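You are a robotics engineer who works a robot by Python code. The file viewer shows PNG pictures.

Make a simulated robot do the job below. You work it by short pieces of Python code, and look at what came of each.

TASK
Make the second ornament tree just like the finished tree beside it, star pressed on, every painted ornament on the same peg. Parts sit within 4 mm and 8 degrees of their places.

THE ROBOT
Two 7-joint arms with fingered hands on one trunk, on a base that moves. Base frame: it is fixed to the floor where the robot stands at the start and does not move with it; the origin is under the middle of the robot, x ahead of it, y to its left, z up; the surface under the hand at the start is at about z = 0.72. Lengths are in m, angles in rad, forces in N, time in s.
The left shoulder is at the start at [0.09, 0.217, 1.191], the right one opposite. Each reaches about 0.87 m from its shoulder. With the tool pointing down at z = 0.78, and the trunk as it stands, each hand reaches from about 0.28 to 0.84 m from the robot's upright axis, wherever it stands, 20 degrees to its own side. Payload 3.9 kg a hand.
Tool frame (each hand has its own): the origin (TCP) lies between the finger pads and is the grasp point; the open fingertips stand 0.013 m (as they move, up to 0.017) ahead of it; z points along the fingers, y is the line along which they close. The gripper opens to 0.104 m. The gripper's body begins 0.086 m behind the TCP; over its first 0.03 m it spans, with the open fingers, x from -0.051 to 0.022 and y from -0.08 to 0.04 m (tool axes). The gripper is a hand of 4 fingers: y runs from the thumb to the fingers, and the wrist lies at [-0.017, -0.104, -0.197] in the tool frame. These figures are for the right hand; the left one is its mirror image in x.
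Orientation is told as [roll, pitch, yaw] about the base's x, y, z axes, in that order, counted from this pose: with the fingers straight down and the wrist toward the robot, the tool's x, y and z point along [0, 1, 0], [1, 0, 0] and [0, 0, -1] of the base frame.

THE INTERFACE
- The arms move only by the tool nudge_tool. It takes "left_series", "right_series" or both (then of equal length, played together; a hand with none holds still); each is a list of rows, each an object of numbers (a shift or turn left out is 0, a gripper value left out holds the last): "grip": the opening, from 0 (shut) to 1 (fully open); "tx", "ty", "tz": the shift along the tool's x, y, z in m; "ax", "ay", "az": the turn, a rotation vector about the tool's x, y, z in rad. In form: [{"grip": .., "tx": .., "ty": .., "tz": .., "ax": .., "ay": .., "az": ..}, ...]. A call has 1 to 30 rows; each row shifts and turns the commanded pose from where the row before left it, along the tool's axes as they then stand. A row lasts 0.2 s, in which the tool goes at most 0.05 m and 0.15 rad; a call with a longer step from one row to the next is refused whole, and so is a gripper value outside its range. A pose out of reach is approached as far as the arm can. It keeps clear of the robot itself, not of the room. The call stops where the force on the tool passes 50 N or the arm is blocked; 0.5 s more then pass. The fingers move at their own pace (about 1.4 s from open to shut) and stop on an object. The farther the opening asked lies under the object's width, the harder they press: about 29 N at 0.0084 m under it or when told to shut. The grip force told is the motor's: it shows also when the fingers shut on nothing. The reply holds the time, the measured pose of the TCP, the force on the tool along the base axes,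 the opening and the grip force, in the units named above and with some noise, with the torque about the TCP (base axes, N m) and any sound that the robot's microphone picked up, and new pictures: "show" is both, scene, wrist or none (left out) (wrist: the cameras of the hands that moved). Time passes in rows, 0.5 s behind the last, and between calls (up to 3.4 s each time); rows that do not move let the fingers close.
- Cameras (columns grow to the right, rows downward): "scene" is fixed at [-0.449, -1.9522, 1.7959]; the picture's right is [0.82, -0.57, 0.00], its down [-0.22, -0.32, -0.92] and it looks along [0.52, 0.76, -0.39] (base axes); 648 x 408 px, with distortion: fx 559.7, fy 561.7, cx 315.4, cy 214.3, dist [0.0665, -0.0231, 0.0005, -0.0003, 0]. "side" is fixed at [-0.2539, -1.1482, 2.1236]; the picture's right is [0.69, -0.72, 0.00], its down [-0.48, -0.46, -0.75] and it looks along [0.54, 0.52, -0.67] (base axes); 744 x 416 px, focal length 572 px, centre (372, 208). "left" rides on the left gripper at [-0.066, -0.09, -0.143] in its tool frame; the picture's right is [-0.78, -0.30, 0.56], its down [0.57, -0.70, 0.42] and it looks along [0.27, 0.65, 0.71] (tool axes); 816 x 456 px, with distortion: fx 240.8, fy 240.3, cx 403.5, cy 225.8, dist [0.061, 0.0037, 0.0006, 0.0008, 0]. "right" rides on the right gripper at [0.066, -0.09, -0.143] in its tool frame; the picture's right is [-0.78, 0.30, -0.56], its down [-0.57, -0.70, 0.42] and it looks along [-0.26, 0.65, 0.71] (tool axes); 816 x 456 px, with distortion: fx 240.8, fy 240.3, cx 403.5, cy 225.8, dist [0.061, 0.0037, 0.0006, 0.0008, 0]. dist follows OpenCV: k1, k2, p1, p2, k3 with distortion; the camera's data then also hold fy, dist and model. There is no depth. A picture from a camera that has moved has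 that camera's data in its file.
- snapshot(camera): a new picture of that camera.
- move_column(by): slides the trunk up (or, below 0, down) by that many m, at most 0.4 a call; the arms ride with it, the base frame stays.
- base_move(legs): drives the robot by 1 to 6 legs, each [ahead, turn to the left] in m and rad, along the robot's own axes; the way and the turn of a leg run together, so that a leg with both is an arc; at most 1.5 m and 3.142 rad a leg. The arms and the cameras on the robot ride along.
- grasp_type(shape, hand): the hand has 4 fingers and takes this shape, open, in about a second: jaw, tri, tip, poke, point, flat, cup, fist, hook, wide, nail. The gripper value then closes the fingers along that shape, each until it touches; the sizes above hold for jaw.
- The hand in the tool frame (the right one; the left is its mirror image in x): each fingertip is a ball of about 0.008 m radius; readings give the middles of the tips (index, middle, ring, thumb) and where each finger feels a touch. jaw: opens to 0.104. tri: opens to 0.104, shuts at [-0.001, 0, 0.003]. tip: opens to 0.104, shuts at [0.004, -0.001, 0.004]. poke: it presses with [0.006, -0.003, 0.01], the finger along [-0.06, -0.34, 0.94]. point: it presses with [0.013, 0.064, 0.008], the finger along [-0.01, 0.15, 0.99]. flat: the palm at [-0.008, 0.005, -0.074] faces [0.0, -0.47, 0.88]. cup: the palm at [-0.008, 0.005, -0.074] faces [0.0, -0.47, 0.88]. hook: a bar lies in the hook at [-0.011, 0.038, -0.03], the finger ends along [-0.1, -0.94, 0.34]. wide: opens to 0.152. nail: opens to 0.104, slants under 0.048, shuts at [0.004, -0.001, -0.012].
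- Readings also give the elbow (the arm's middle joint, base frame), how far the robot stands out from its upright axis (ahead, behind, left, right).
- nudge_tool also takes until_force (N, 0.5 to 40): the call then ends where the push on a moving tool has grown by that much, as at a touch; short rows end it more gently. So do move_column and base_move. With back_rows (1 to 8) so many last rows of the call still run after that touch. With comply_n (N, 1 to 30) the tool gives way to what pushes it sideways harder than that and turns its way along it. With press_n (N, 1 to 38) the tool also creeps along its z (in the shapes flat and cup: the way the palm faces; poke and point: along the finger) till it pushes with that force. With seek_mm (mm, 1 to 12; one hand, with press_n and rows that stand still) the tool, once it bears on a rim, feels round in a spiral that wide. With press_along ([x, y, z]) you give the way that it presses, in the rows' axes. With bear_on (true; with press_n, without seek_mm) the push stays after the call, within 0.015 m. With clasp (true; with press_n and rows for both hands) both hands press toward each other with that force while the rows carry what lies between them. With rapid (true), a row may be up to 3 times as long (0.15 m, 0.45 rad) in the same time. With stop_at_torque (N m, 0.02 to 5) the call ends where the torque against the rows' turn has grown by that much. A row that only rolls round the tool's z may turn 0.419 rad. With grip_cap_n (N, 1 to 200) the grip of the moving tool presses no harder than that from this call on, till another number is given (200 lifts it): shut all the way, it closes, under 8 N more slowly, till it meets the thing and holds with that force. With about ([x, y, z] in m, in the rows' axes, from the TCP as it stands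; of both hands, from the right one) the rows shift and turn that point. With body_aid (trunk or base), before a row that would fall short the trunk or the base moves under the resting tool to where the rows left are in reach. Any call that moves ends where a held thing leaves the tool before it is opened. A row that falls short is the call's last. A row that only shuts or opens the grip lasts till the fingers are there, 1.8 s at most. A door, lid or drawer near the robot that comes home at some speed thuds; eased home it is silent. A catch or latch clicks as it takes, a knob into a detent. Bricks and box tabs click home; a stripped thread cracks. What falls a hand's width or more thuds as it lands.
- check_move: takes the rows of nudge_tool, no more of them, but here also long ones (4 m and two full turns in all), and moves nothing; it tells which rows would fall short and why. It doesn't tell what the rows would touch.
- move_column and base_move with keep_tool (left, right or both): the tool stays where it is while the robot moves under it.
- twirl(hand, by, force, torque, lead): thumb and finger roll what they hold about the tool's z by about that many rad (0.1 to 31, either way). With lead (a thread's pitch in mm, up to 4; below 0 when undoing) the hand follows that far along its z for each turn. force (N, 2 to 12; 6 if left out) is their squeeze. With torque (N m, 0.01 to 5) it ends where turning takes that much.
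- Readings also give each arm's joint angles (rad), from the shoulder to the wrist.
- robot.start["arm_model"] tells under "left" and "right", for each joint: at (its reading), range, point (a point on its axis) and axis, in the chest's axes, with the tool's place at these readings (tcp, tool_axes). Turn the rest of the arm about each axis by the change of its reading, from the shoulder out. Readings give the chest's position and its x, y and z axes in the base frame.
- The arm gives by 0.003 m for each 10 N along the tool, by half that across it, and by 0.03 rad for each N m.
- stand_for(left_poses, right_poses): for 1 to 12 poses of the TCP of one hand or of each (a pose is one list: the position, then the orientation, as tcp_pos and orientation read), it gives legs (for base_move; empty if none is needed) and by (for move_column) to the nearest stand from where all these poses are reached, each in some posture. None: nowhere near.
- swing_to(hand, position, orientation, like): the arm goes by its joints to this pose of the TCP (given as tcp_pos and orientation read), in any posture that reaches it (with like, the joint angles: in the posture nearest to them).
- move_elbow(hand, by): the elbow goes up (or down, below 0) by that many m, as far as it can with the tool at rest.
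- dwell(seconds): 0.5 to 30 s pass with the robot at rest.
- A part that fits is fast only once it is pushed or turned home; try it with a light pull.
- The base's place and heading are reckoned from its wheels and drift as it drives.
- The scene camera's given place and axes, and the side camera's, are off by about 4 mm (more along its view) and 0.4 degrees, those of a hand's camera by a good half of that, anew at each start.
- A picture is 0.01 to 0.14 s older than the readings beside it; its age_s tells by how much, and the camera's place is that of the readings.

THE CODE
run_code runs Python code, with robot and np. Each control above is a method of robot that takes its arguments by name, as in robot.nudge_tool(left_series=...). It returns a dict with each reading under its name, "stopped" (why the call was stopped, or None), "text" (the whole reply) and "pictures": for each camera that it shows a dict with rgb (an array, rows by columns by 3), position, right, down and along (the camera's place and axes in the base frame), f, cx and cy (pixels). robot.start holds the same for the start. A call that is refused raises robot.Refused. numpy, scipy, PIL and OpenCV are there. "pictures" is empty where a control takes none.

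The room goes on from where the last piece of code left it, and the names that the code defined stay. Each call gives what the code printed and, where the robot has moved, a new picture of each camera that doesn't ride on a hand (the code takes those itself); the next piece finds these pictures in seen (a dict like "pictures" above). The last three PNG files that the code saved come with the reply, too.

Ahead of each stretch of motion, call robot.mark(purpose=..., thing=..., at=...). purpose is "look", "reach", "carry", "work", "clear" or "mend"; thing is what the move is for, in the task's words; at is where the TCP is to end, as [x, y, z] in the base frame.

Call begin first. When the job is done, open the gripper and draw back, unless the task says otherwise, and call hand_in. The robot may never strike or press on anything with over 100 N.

Request:
begin()

```text
The code runs in /workdir/runs/start0.
clock: 0.0
left_tcp_pos: [0.5971, 0.0706, 1.269]
left_orientation: [0.0, -0.001, 0.0]
left_wrist_force: [-0.1, 0.2, 1.1]
left_torque: [-0.03, 0.02, 0.02]
left_width: 0.1036
left_finger_force: 0.1
left_shape: jaw
left_fingertips: [[-0.0117, 0.059, 0.0029], [0.0113, 0.0596, 0.0035], [0.0355, 0.0601, 0.0004], [-0.0001, -0.0599, 0.0014]]
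left_joint angles: [1.504, 0.71, -0.611, 1.688, 1.049, -1.955, 1.002]
left_elbow: [0.3662, 0.3094, 1.2284]
right_tcp_pos: [0.4473, -0.3892, 1.1853]
right_orientation: [-0.001, 0.0, 0.0]
right_wrist_force: [0.5, 1.0, -0.5]
right_torque: [0.01, -0.05, 0.02]
right_width: 0.1037
right_finger_force: 0.1
right_shape: jaw
right_fingertips: [[0.0113, 0.0592, 0.0037], [-0.0108, 0.0603, 0.0047], [-0.0339, 0.0584, 0.0003], [0.0001, -0.0598, 0.0007]]
right_joint angles: [0.387, 1.117, 0.506, 2.234, 1.278, -2.007, 0.517]
right_elbow: [0.1727, -0.4804, 1.081]
trunk travel left (down, up): [-0.625, 0.315]
robot x, y, heading: [-0.0031, -0.001, -0.002]
stands out: [0.674, 0.235, 0.387, 0.56]
chest position: [0.0004, -0.0001, 1.172]
chest axes: [[1.0, 0.0, -0.0002], [0.0, 1.0, 0.0001], [0.0002, -0.0001, 1.0]]
at 0 s; pictures: scene, side
```

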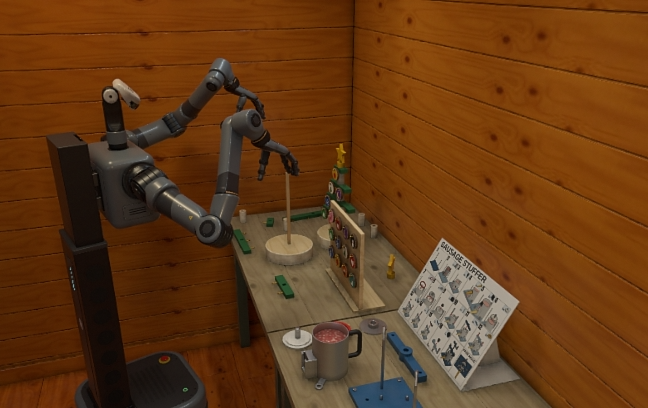

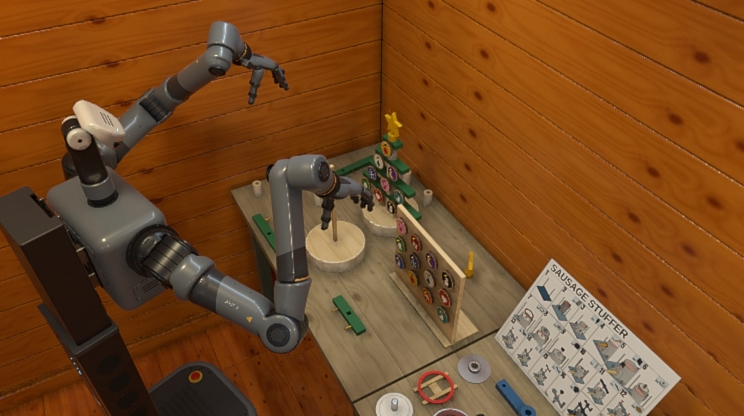

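```python
from PIL import Image
import cv2
print(robot.start.keys())
print(robot.start['arm_model'])
S={}
for c in ['scene','side','left','right']:
    r=robot.snapshot(camera=c)
    print(r.keys()) if c=='scene' else None
    p=r['pictures'][c]
    S[c]=p
    print(c,{k:v for k,v in p.items() if k!='rgb'})
    Image.fromarray(p['rgb']).save(f'{c}0.png')
def crop(p,box,s,name):
    im=Image.fromarray(p['rgb'] if isinstance(p,dict) else p).crop(box)
    im=im.resize((int(im.width*s),int(im.height*s)),Image.BICUBIC); im.save(name)
crop(S['side'],(220,90,520,390),4,'side_c.png')
crop(S['left'],(0,0,816,456),2,'left_c.png')
crop(S['right'],(0,0,816,456),2,'right_c.png')
```

```text
dict_keys(['stopped', 'text', 'clock', 'left_tcp_pos', 'left_orientation', 'left_wrist_force', 'left_torque', 'left_width', 'left_finger_force', 'left_shape', 'left_fingertips', 'left_joint angles', 'left_elbow', 'right_tcp_pos', 'right_orientation', 'right_wrist_force', 'right_torque', 'right_width', 'right_finger_force', 'right_shape', 'right_fingertips', 'right_joint angles', 'right_elbow', 'trunk travel left (down, up)', 'robot x, y, heading', 'stands out', 'chest position', 'chest axes', 'pictures', 'arm_model'])
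{'left': {'at': [1.50517, 0.71017, -0.61121, 1.68791, 1.04947, -1.95494, 1.00252], 'range': [[-1.15192, 2.96706], [-0.40143, 2.56563], [-2.56563, 2.56563], [0.03491, 2.51327], [-2.86234, 2.86234], [-2.00713, 2.00713], [-3.00197, 3.00197]], 'point': [[0.0698, 0.1537, 0.0001], [0.0903, 0.2175, 0.0184], [0.1697, 0.2521, 0.0236], [0.3633, 0.3108, 0.0541], [0.4102, 0.2348, 0.1234], [0.4918, 0.0869, 0.2936], [0.5249, 0.0869, 0.2497]], 'axis': [[0.0001, -0.9554, -0.2954], [0.0655, -0.2948, 0.9533], [-0.9151, -0.3988, -0.0605], [0.2884, -0.542, -0.7893], [-0.1732, 0.7812, -0.5997], [-0.673, -0.5385, -0.5071], [-0.6018, 0.0, 0.7986]], 'slides': [False, False, False, False, False, False, False], 'tcp': [0.5962, 0.0701, 0.0971], 'tool_axes': [[-0.0003, 1.0, -0.0002], [1.0, 0.0003, 0.0], [0.0, -0.0002, -1.0]]}, 'right': {'at': [0.38659, 1.11684, 0.50545, 2.23455, 1.27758, -2.00765, 0.51714], 'range': [[-1.15192, 2.96706], [-0.40143, 2.56563], [-2.56563, 2.56563], [0.03491, 2.51327], [-2.86234, 2.86234], [-2.00713, 2.00713], [-3.00197, 3.00197]], 'point': [[0.0698, -0.1534, 0.0001], [0.0775, -0.2225, 0.0016], [0.0999, -0.2992, -0.0323], [0.1724, -0.4817, -0.0896], [0.2317, -0.4558, 0.0031], [0.3428, -0.4055, 0.2096], [0.3759, -0.4055, 0.1656]], 'axis': [[-0.0001, -0.9553, 0.2956], [-0.9261, -0.1115, -0.3604], [0.2582, -0.8838, -0.3901], [-0.6891, -0.4515, 0.5669], [0.3744, 0.448, 0.8119], [0.3949, -0.8692, 0.2975], [0.6019, 0.0, -0.7986]], 'slides': [False, False, False, False, False, False, False], 'tcp': [0.4472, -0.3887, 0.013], 'tool_axes': [[0.0, 1.0, 0.0], [1.0, 0.0, 0.0001], [0.0001, 0.0, -1.0]]}}
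dict_keys(['stopped', 'text', 'taken', 'pictures'])
scene {'position': array([-0.449 , -1.9522,  1.7959]), 'right': array([ 0.8244, -0.566 ,  0.    ]), 'down': array([-0.2203, -0.3209, -0.9211]), 'along': array([ 0.5214,  0.7594, -0.3892]), 'f': 559.7, 'cx': 315.4, 'cy': 214.3, 'fy': 561.7, 'dist': array([ 0.0665, -0.0231,  0.0005, -0.0003,  0.    ]), 'model': 'radial', 'age_s': 0.099}
side {'position': array([-0.2539, -1.1482,  2.1236]), 'right': array([ 0.6905, -0.7233,  0.    ]), 'down': array([-0.4816, -0.4597, -0.7461]), 'along': array([ 0.5397,  0.5152, -0.6658]), 'f': 571.5, 'cx': 372.0, 'cy': 208.0, 'age_s': 0.113}
left {'position': array([0.5068, 0.0028, 1.4126]), 'right': array([-0.2956, -0.7761, -0.557 ]), 'down': array([-0.7016,  0.572 , -0.4248]), 'along': array([ 0.6484,  0.2652, -0.7136]), 'f': 240.8, 'cx': 403.5, 'cy': 225.8, 'fy': 240.3, 'dist': array([0.061 , 0.0037, 0.0006, 0.0008, 0.    ]), 'model': 'radial', 'age_s': 0.091}
right {'position': array([ 0.3581, -0.3223,  1.3264]), 'right': array([ 0.2965, -0.7757,  0.5571]), 'down': array([-0.7019, -0.5726, -0.4237]), 'along': array([ 0.6476, -0.2654, -0.7143]), 'f': 240.8, 'cx': 403.5, 'cy': 225.8, 'fy': 240.3, 'dist': array([0.061 , 0.0037, 0.0006, 0.0008, 0.    ]), 'model': 'radial', 'age_s': 0.104}
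at 0 s; pictures: side_c.png, left_c.png, right_c.png
```

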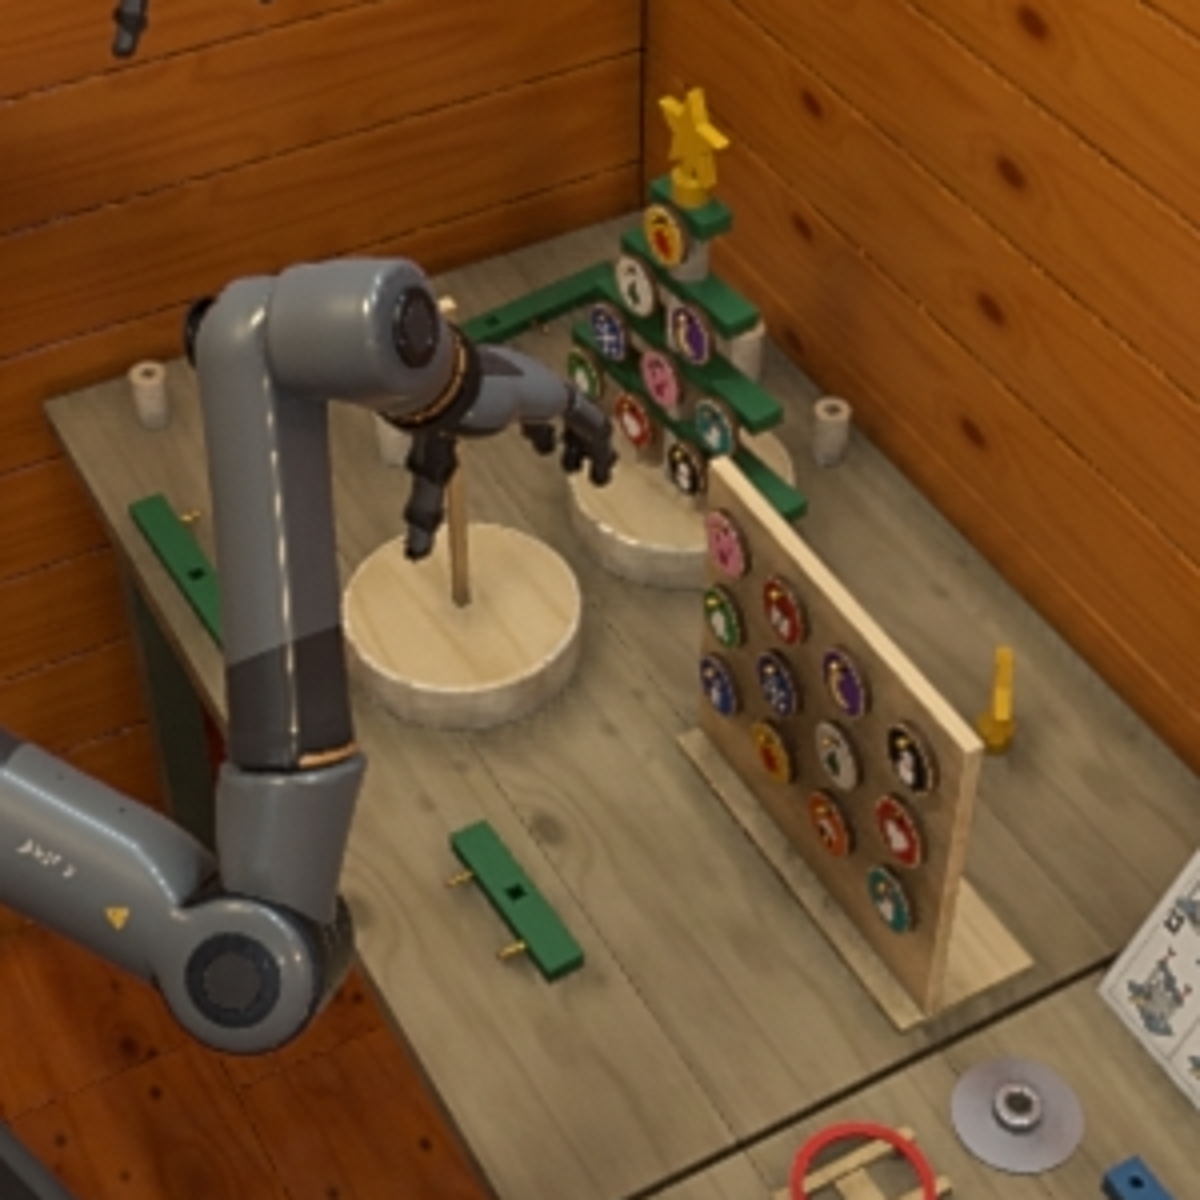

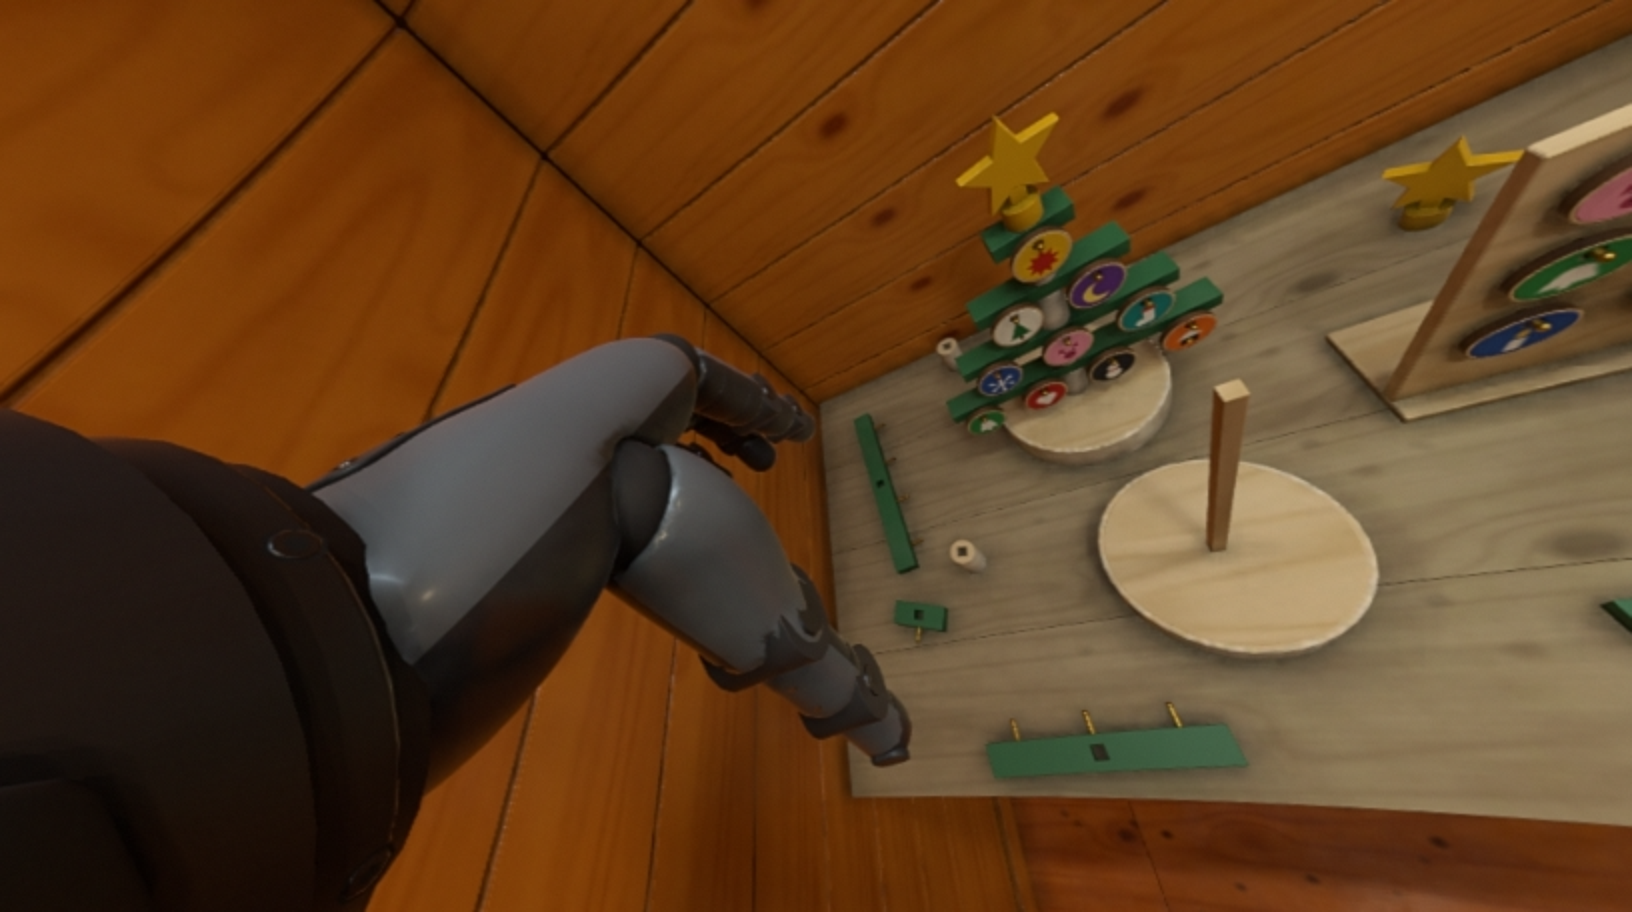

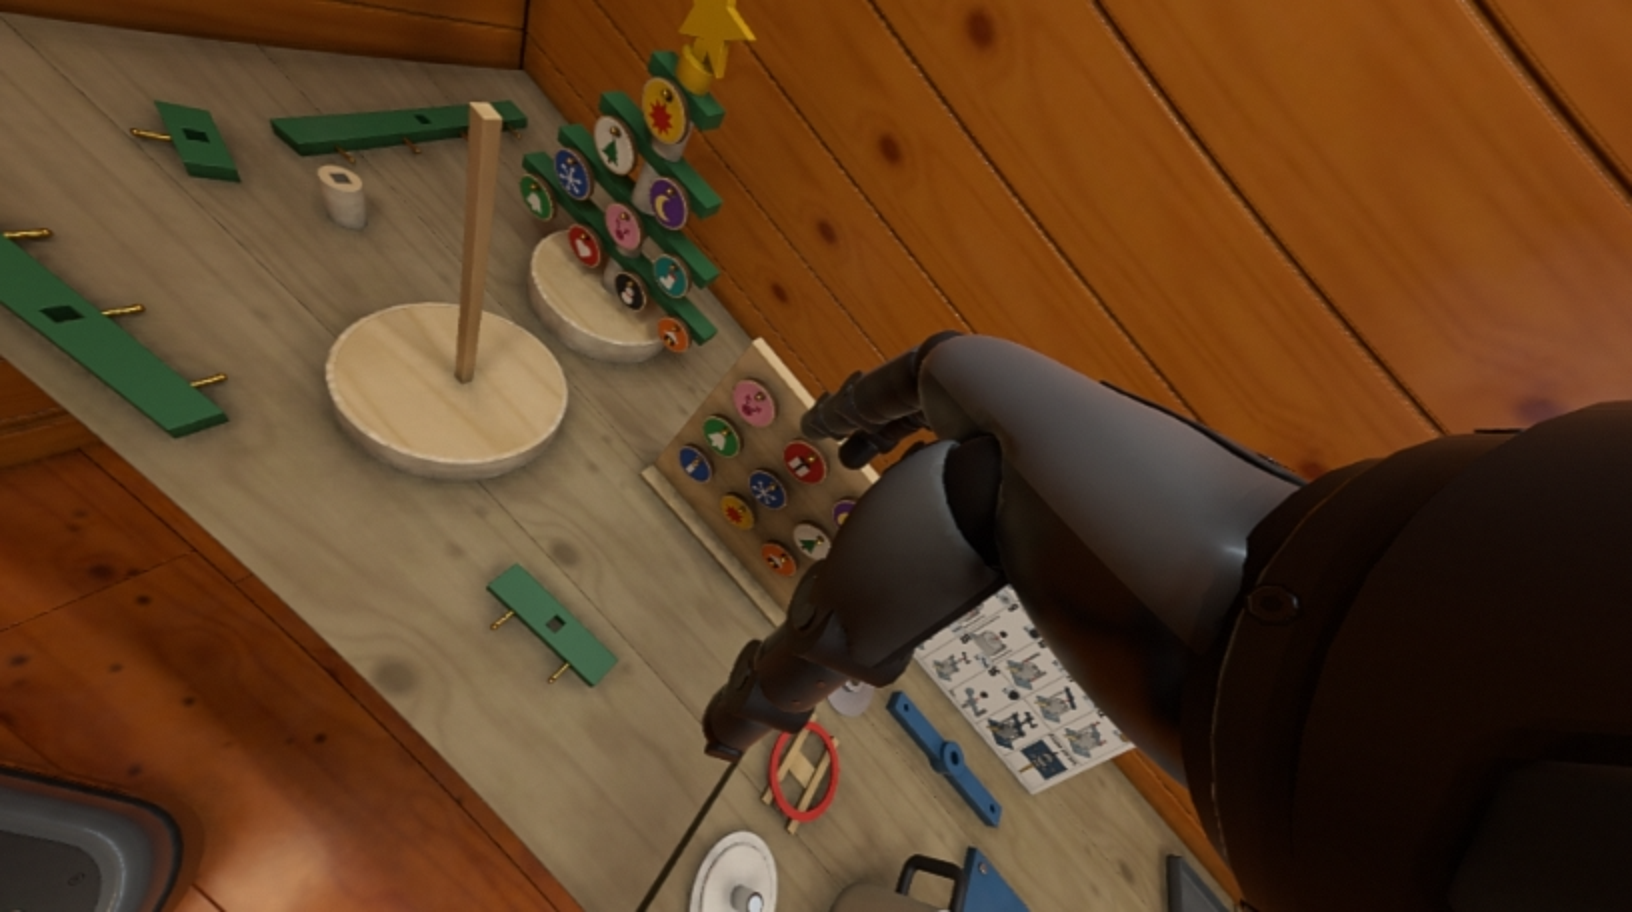

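```python
import json, copy
from scipy.spatial.transform import Rotation as Rot
def snap(c,n=4):
    ps=[robot.snapshot(camera=c)['pictures'][c] for _ in range(n)]
    p=dict(ps[-1]); p['rgb']=np.mean([q['rgb'].astype(float) for q in ps],0).round().astype(np.uint8)
    for k in ['position','right','down','along']:
        p[k]=np.mean([q[k] for q in ps],0)
    return p
def Kd(p):
    K=np.array([[p['f'],0,p['cx']],[0,p.get('fy',p['f']),p['cy']],[0,0,1.]])
    return K,np.array(p.get('dist',np.zeros(5)),float)
def Rc(p):
    M=np.array([p['right'],p['down'],p['along']],float)
    u,s,vt=np.linalg.svd(M); return u@vt
def proj(p,P):
    P=np.atleast_2d(np.array(P,float)); K,d=Kd(p)
    Q=(P-p['position'])@Rc(p).T
    uv,_=cv2.projectPoints(Q.reshape(-1,1,3),np.zeros(3),np.zeros(3),K,d)
    return uv.reshape(-1,2)
def ray(p,uv):
    K,d=Kd(p)
    n=cv2.undistortPointsIter(np.array(uv,float).reshape(-1,1,2),K,d,None,None,(3,50,1e-9)).reshape(2)
    v=Rc(p).T@np.array([n[0],n[1],1.]); return v/np.linalg.norm(v)
def onz(p,uv,z):
    v=ray(p,uv); return p['position']+v*(z-p['position'][2])/v[2]
def onplane(p,uv,P0,n):
    v=ray(p,uv); n=np.array(n,float); return p['position']+v*((np.array(P0)-p['position'])@n)/(v@n)
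def tri(*obs):
    A=np.zeros((3,3));b=np.zeros(3)
    for p,uv in obs:
        v=ray(p,uv);M=np.eye(3)-np.outer(v,v);A+=M;b+=M@p['position']
    X=np.linalg.solve(A,b)
    return X,[np.round(proj(p,X)[0]-uv,1) for p,uv in obs]
from PIL import ImageDraw
def zoom(p,box,s,name,pts=None,lines=None,grid=True,gain=1.0):
    a=p['rgb'] if isinstance(p,dict) else p
    a=np.clip(a.astype(float)*gain,0,255).astype(np.uint8)
    im=Image.fromarray(a).crop(box); im=im.resize((int(im.width*s),int(im.height*s)),Image.BICUBIC)
    d=ImageDraw.Draw(im)
    f=lambda u,v:((u-box[0]+.5)*s,(v-box[1]+.5)*s)
    if grid:
        st=10 if s>=5 else 20
        for u in range((box[0]//st+1)*st,box[2],st):
            x,_=f(u,0); d.line([(x,0),(x,8)],fill='white'); d.text((x-8,9),str(u),fill='white')
        for v in range((box[1]//st+1)*st,box[3],st):
            _,y=f(0,v); d.line([(0,y),(8,y)],fill='white'); d.text((10,y-5),str(v),fill='white')
    if lines is not None:
        for L in lines:
            uv=proj(p,L); d.line([f(*q) for q in uv],fill=(0,255,255),width=1)
    if pts is not None:
        for q in proj(p,pts):
            x,y=f(*q); d.line([(x-4,y),(x+4,y)],fill=(255,0,255)); d.line([(x,y-4),(x,y+4)],fill=(255,0,255))
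    if name: im.save(name)
    return im
np.set_printoptions(precision=4,suppress=True,linewidth=160)
for c in S: S[c]=snap(c,8)
zoom(S['left'],(460,45,630,240),7,'a.png',gain=1.3)
zoom(S['right'],(245,0,395,190),7,'b.png',gain=1.3)
zoom(S['scene'],(220,130,420,320),6,'c.png',gain=1.3)
```

```text
at 0 s; pictures: a.png, b.png, c.png
```

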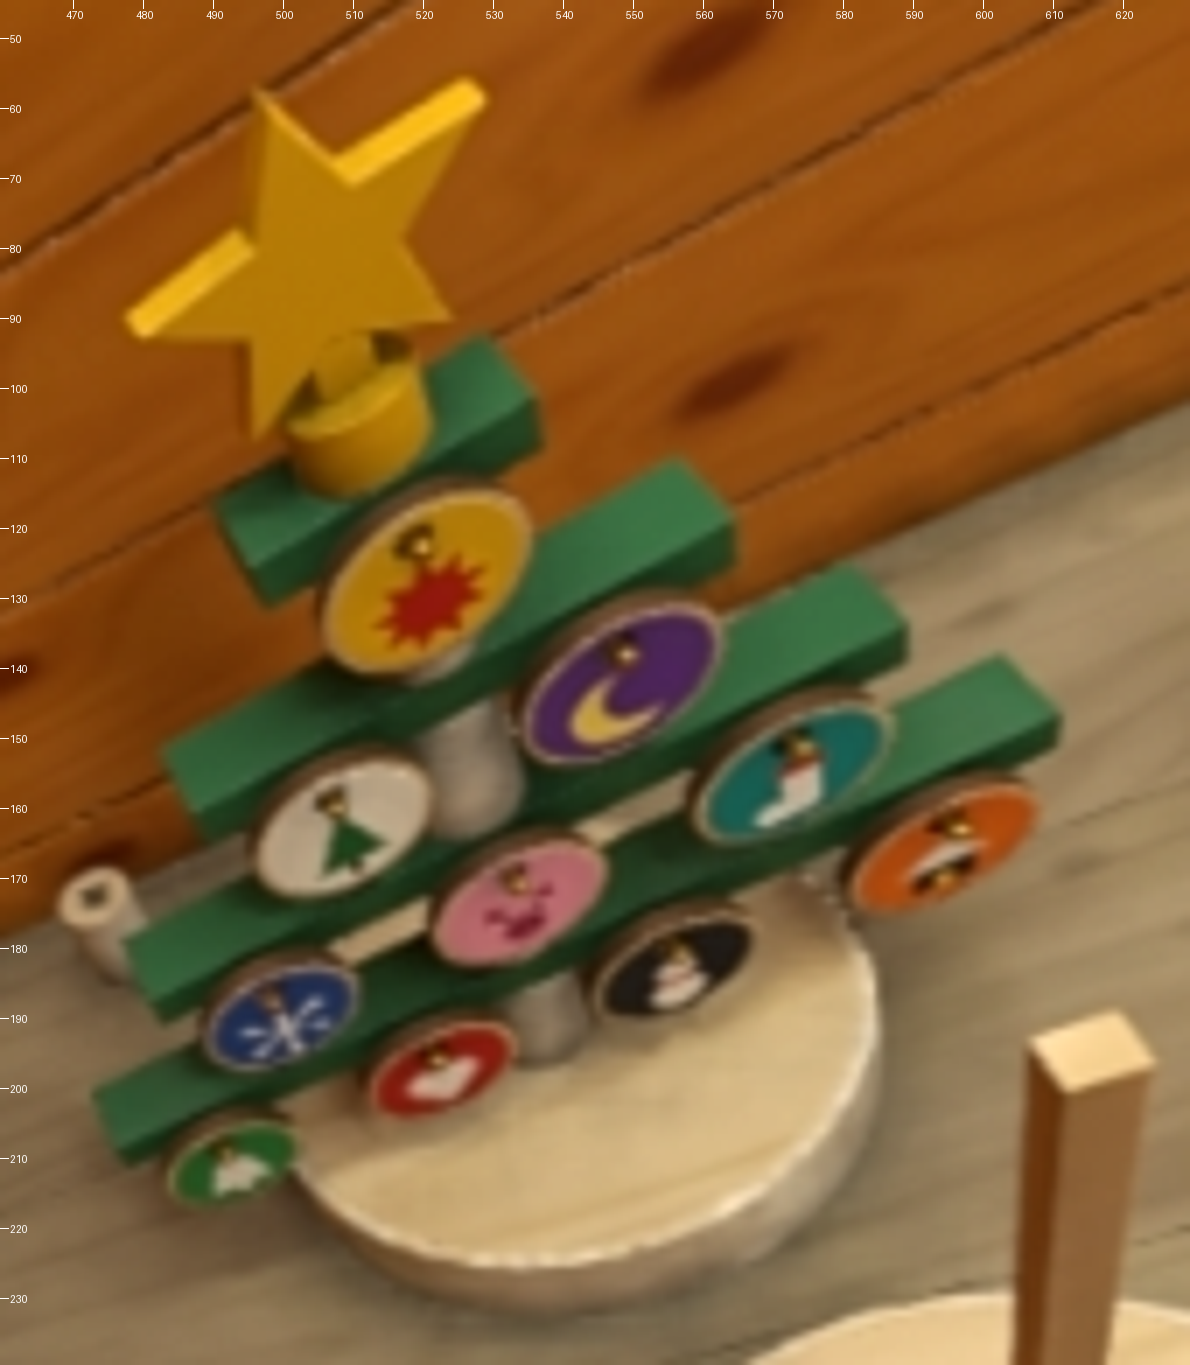

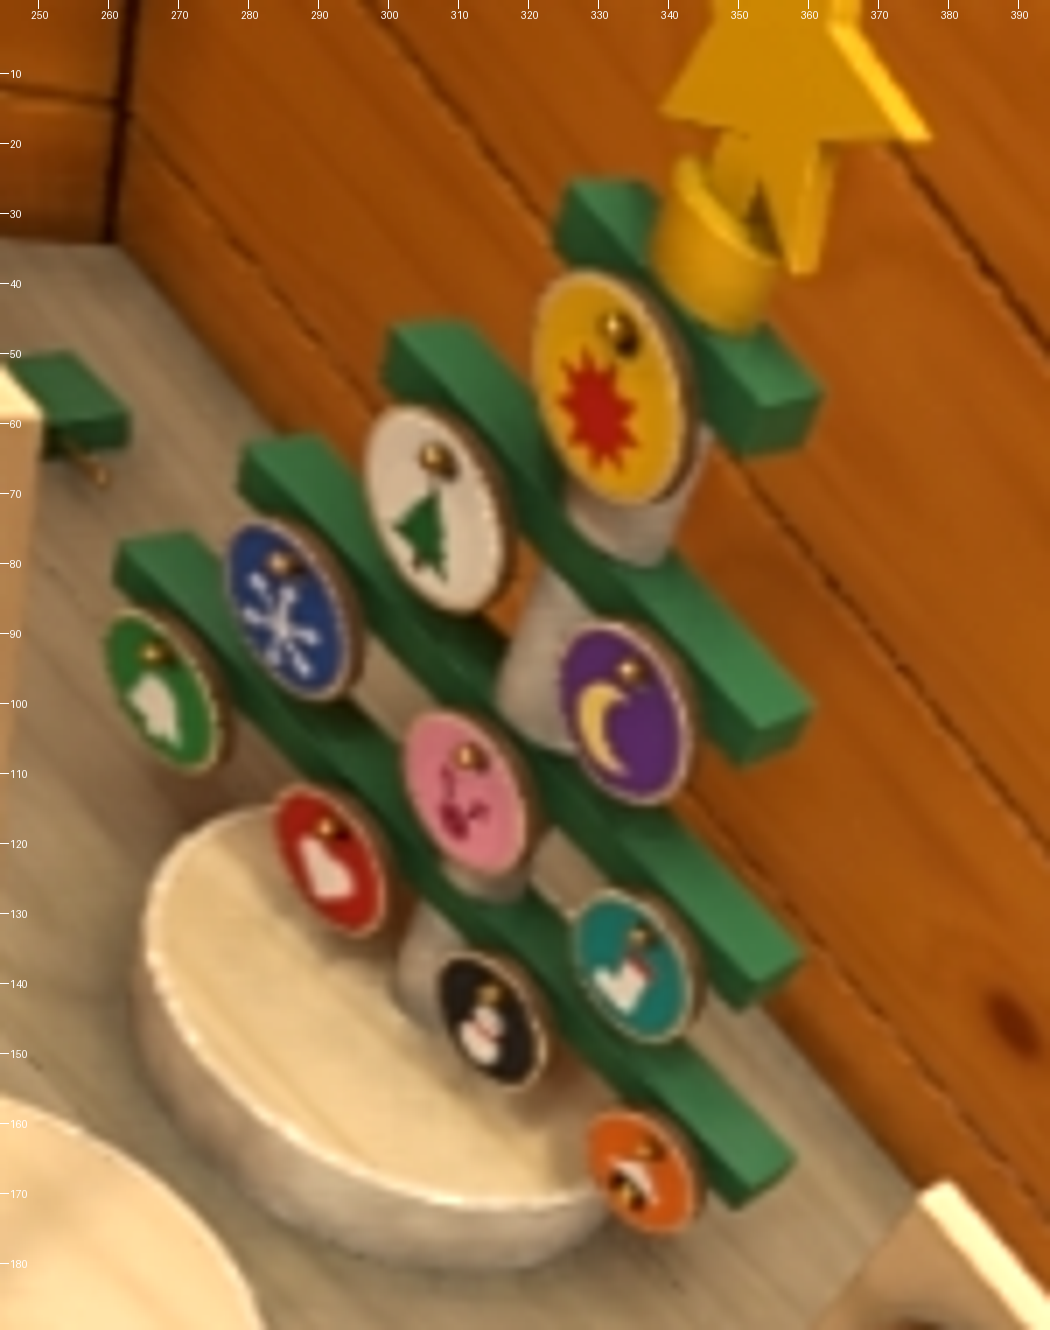

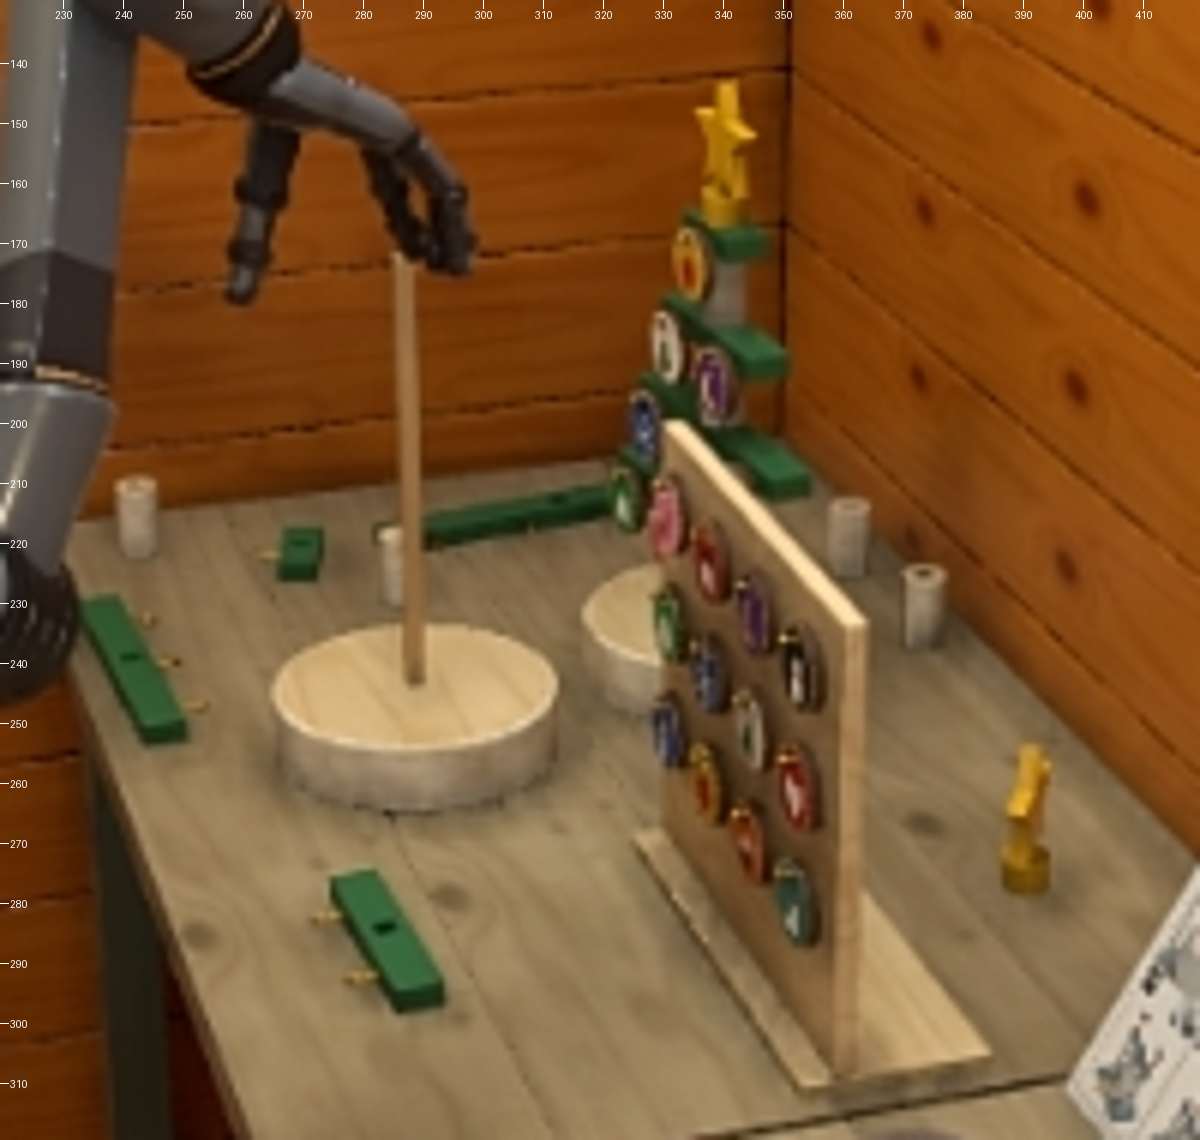

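```python
zoom(S['left'],(415,180,705,405),5,'a.png',gain=1.3)
zoom(S['right'],(0,30,295,245),5,'b.png',gain=1.3)
zoom(S['right'],(230,160,440,360),6,'c.png',gain=1.3)
```

```text
at 0 s; pictures: a.png, b.png, c.png
```

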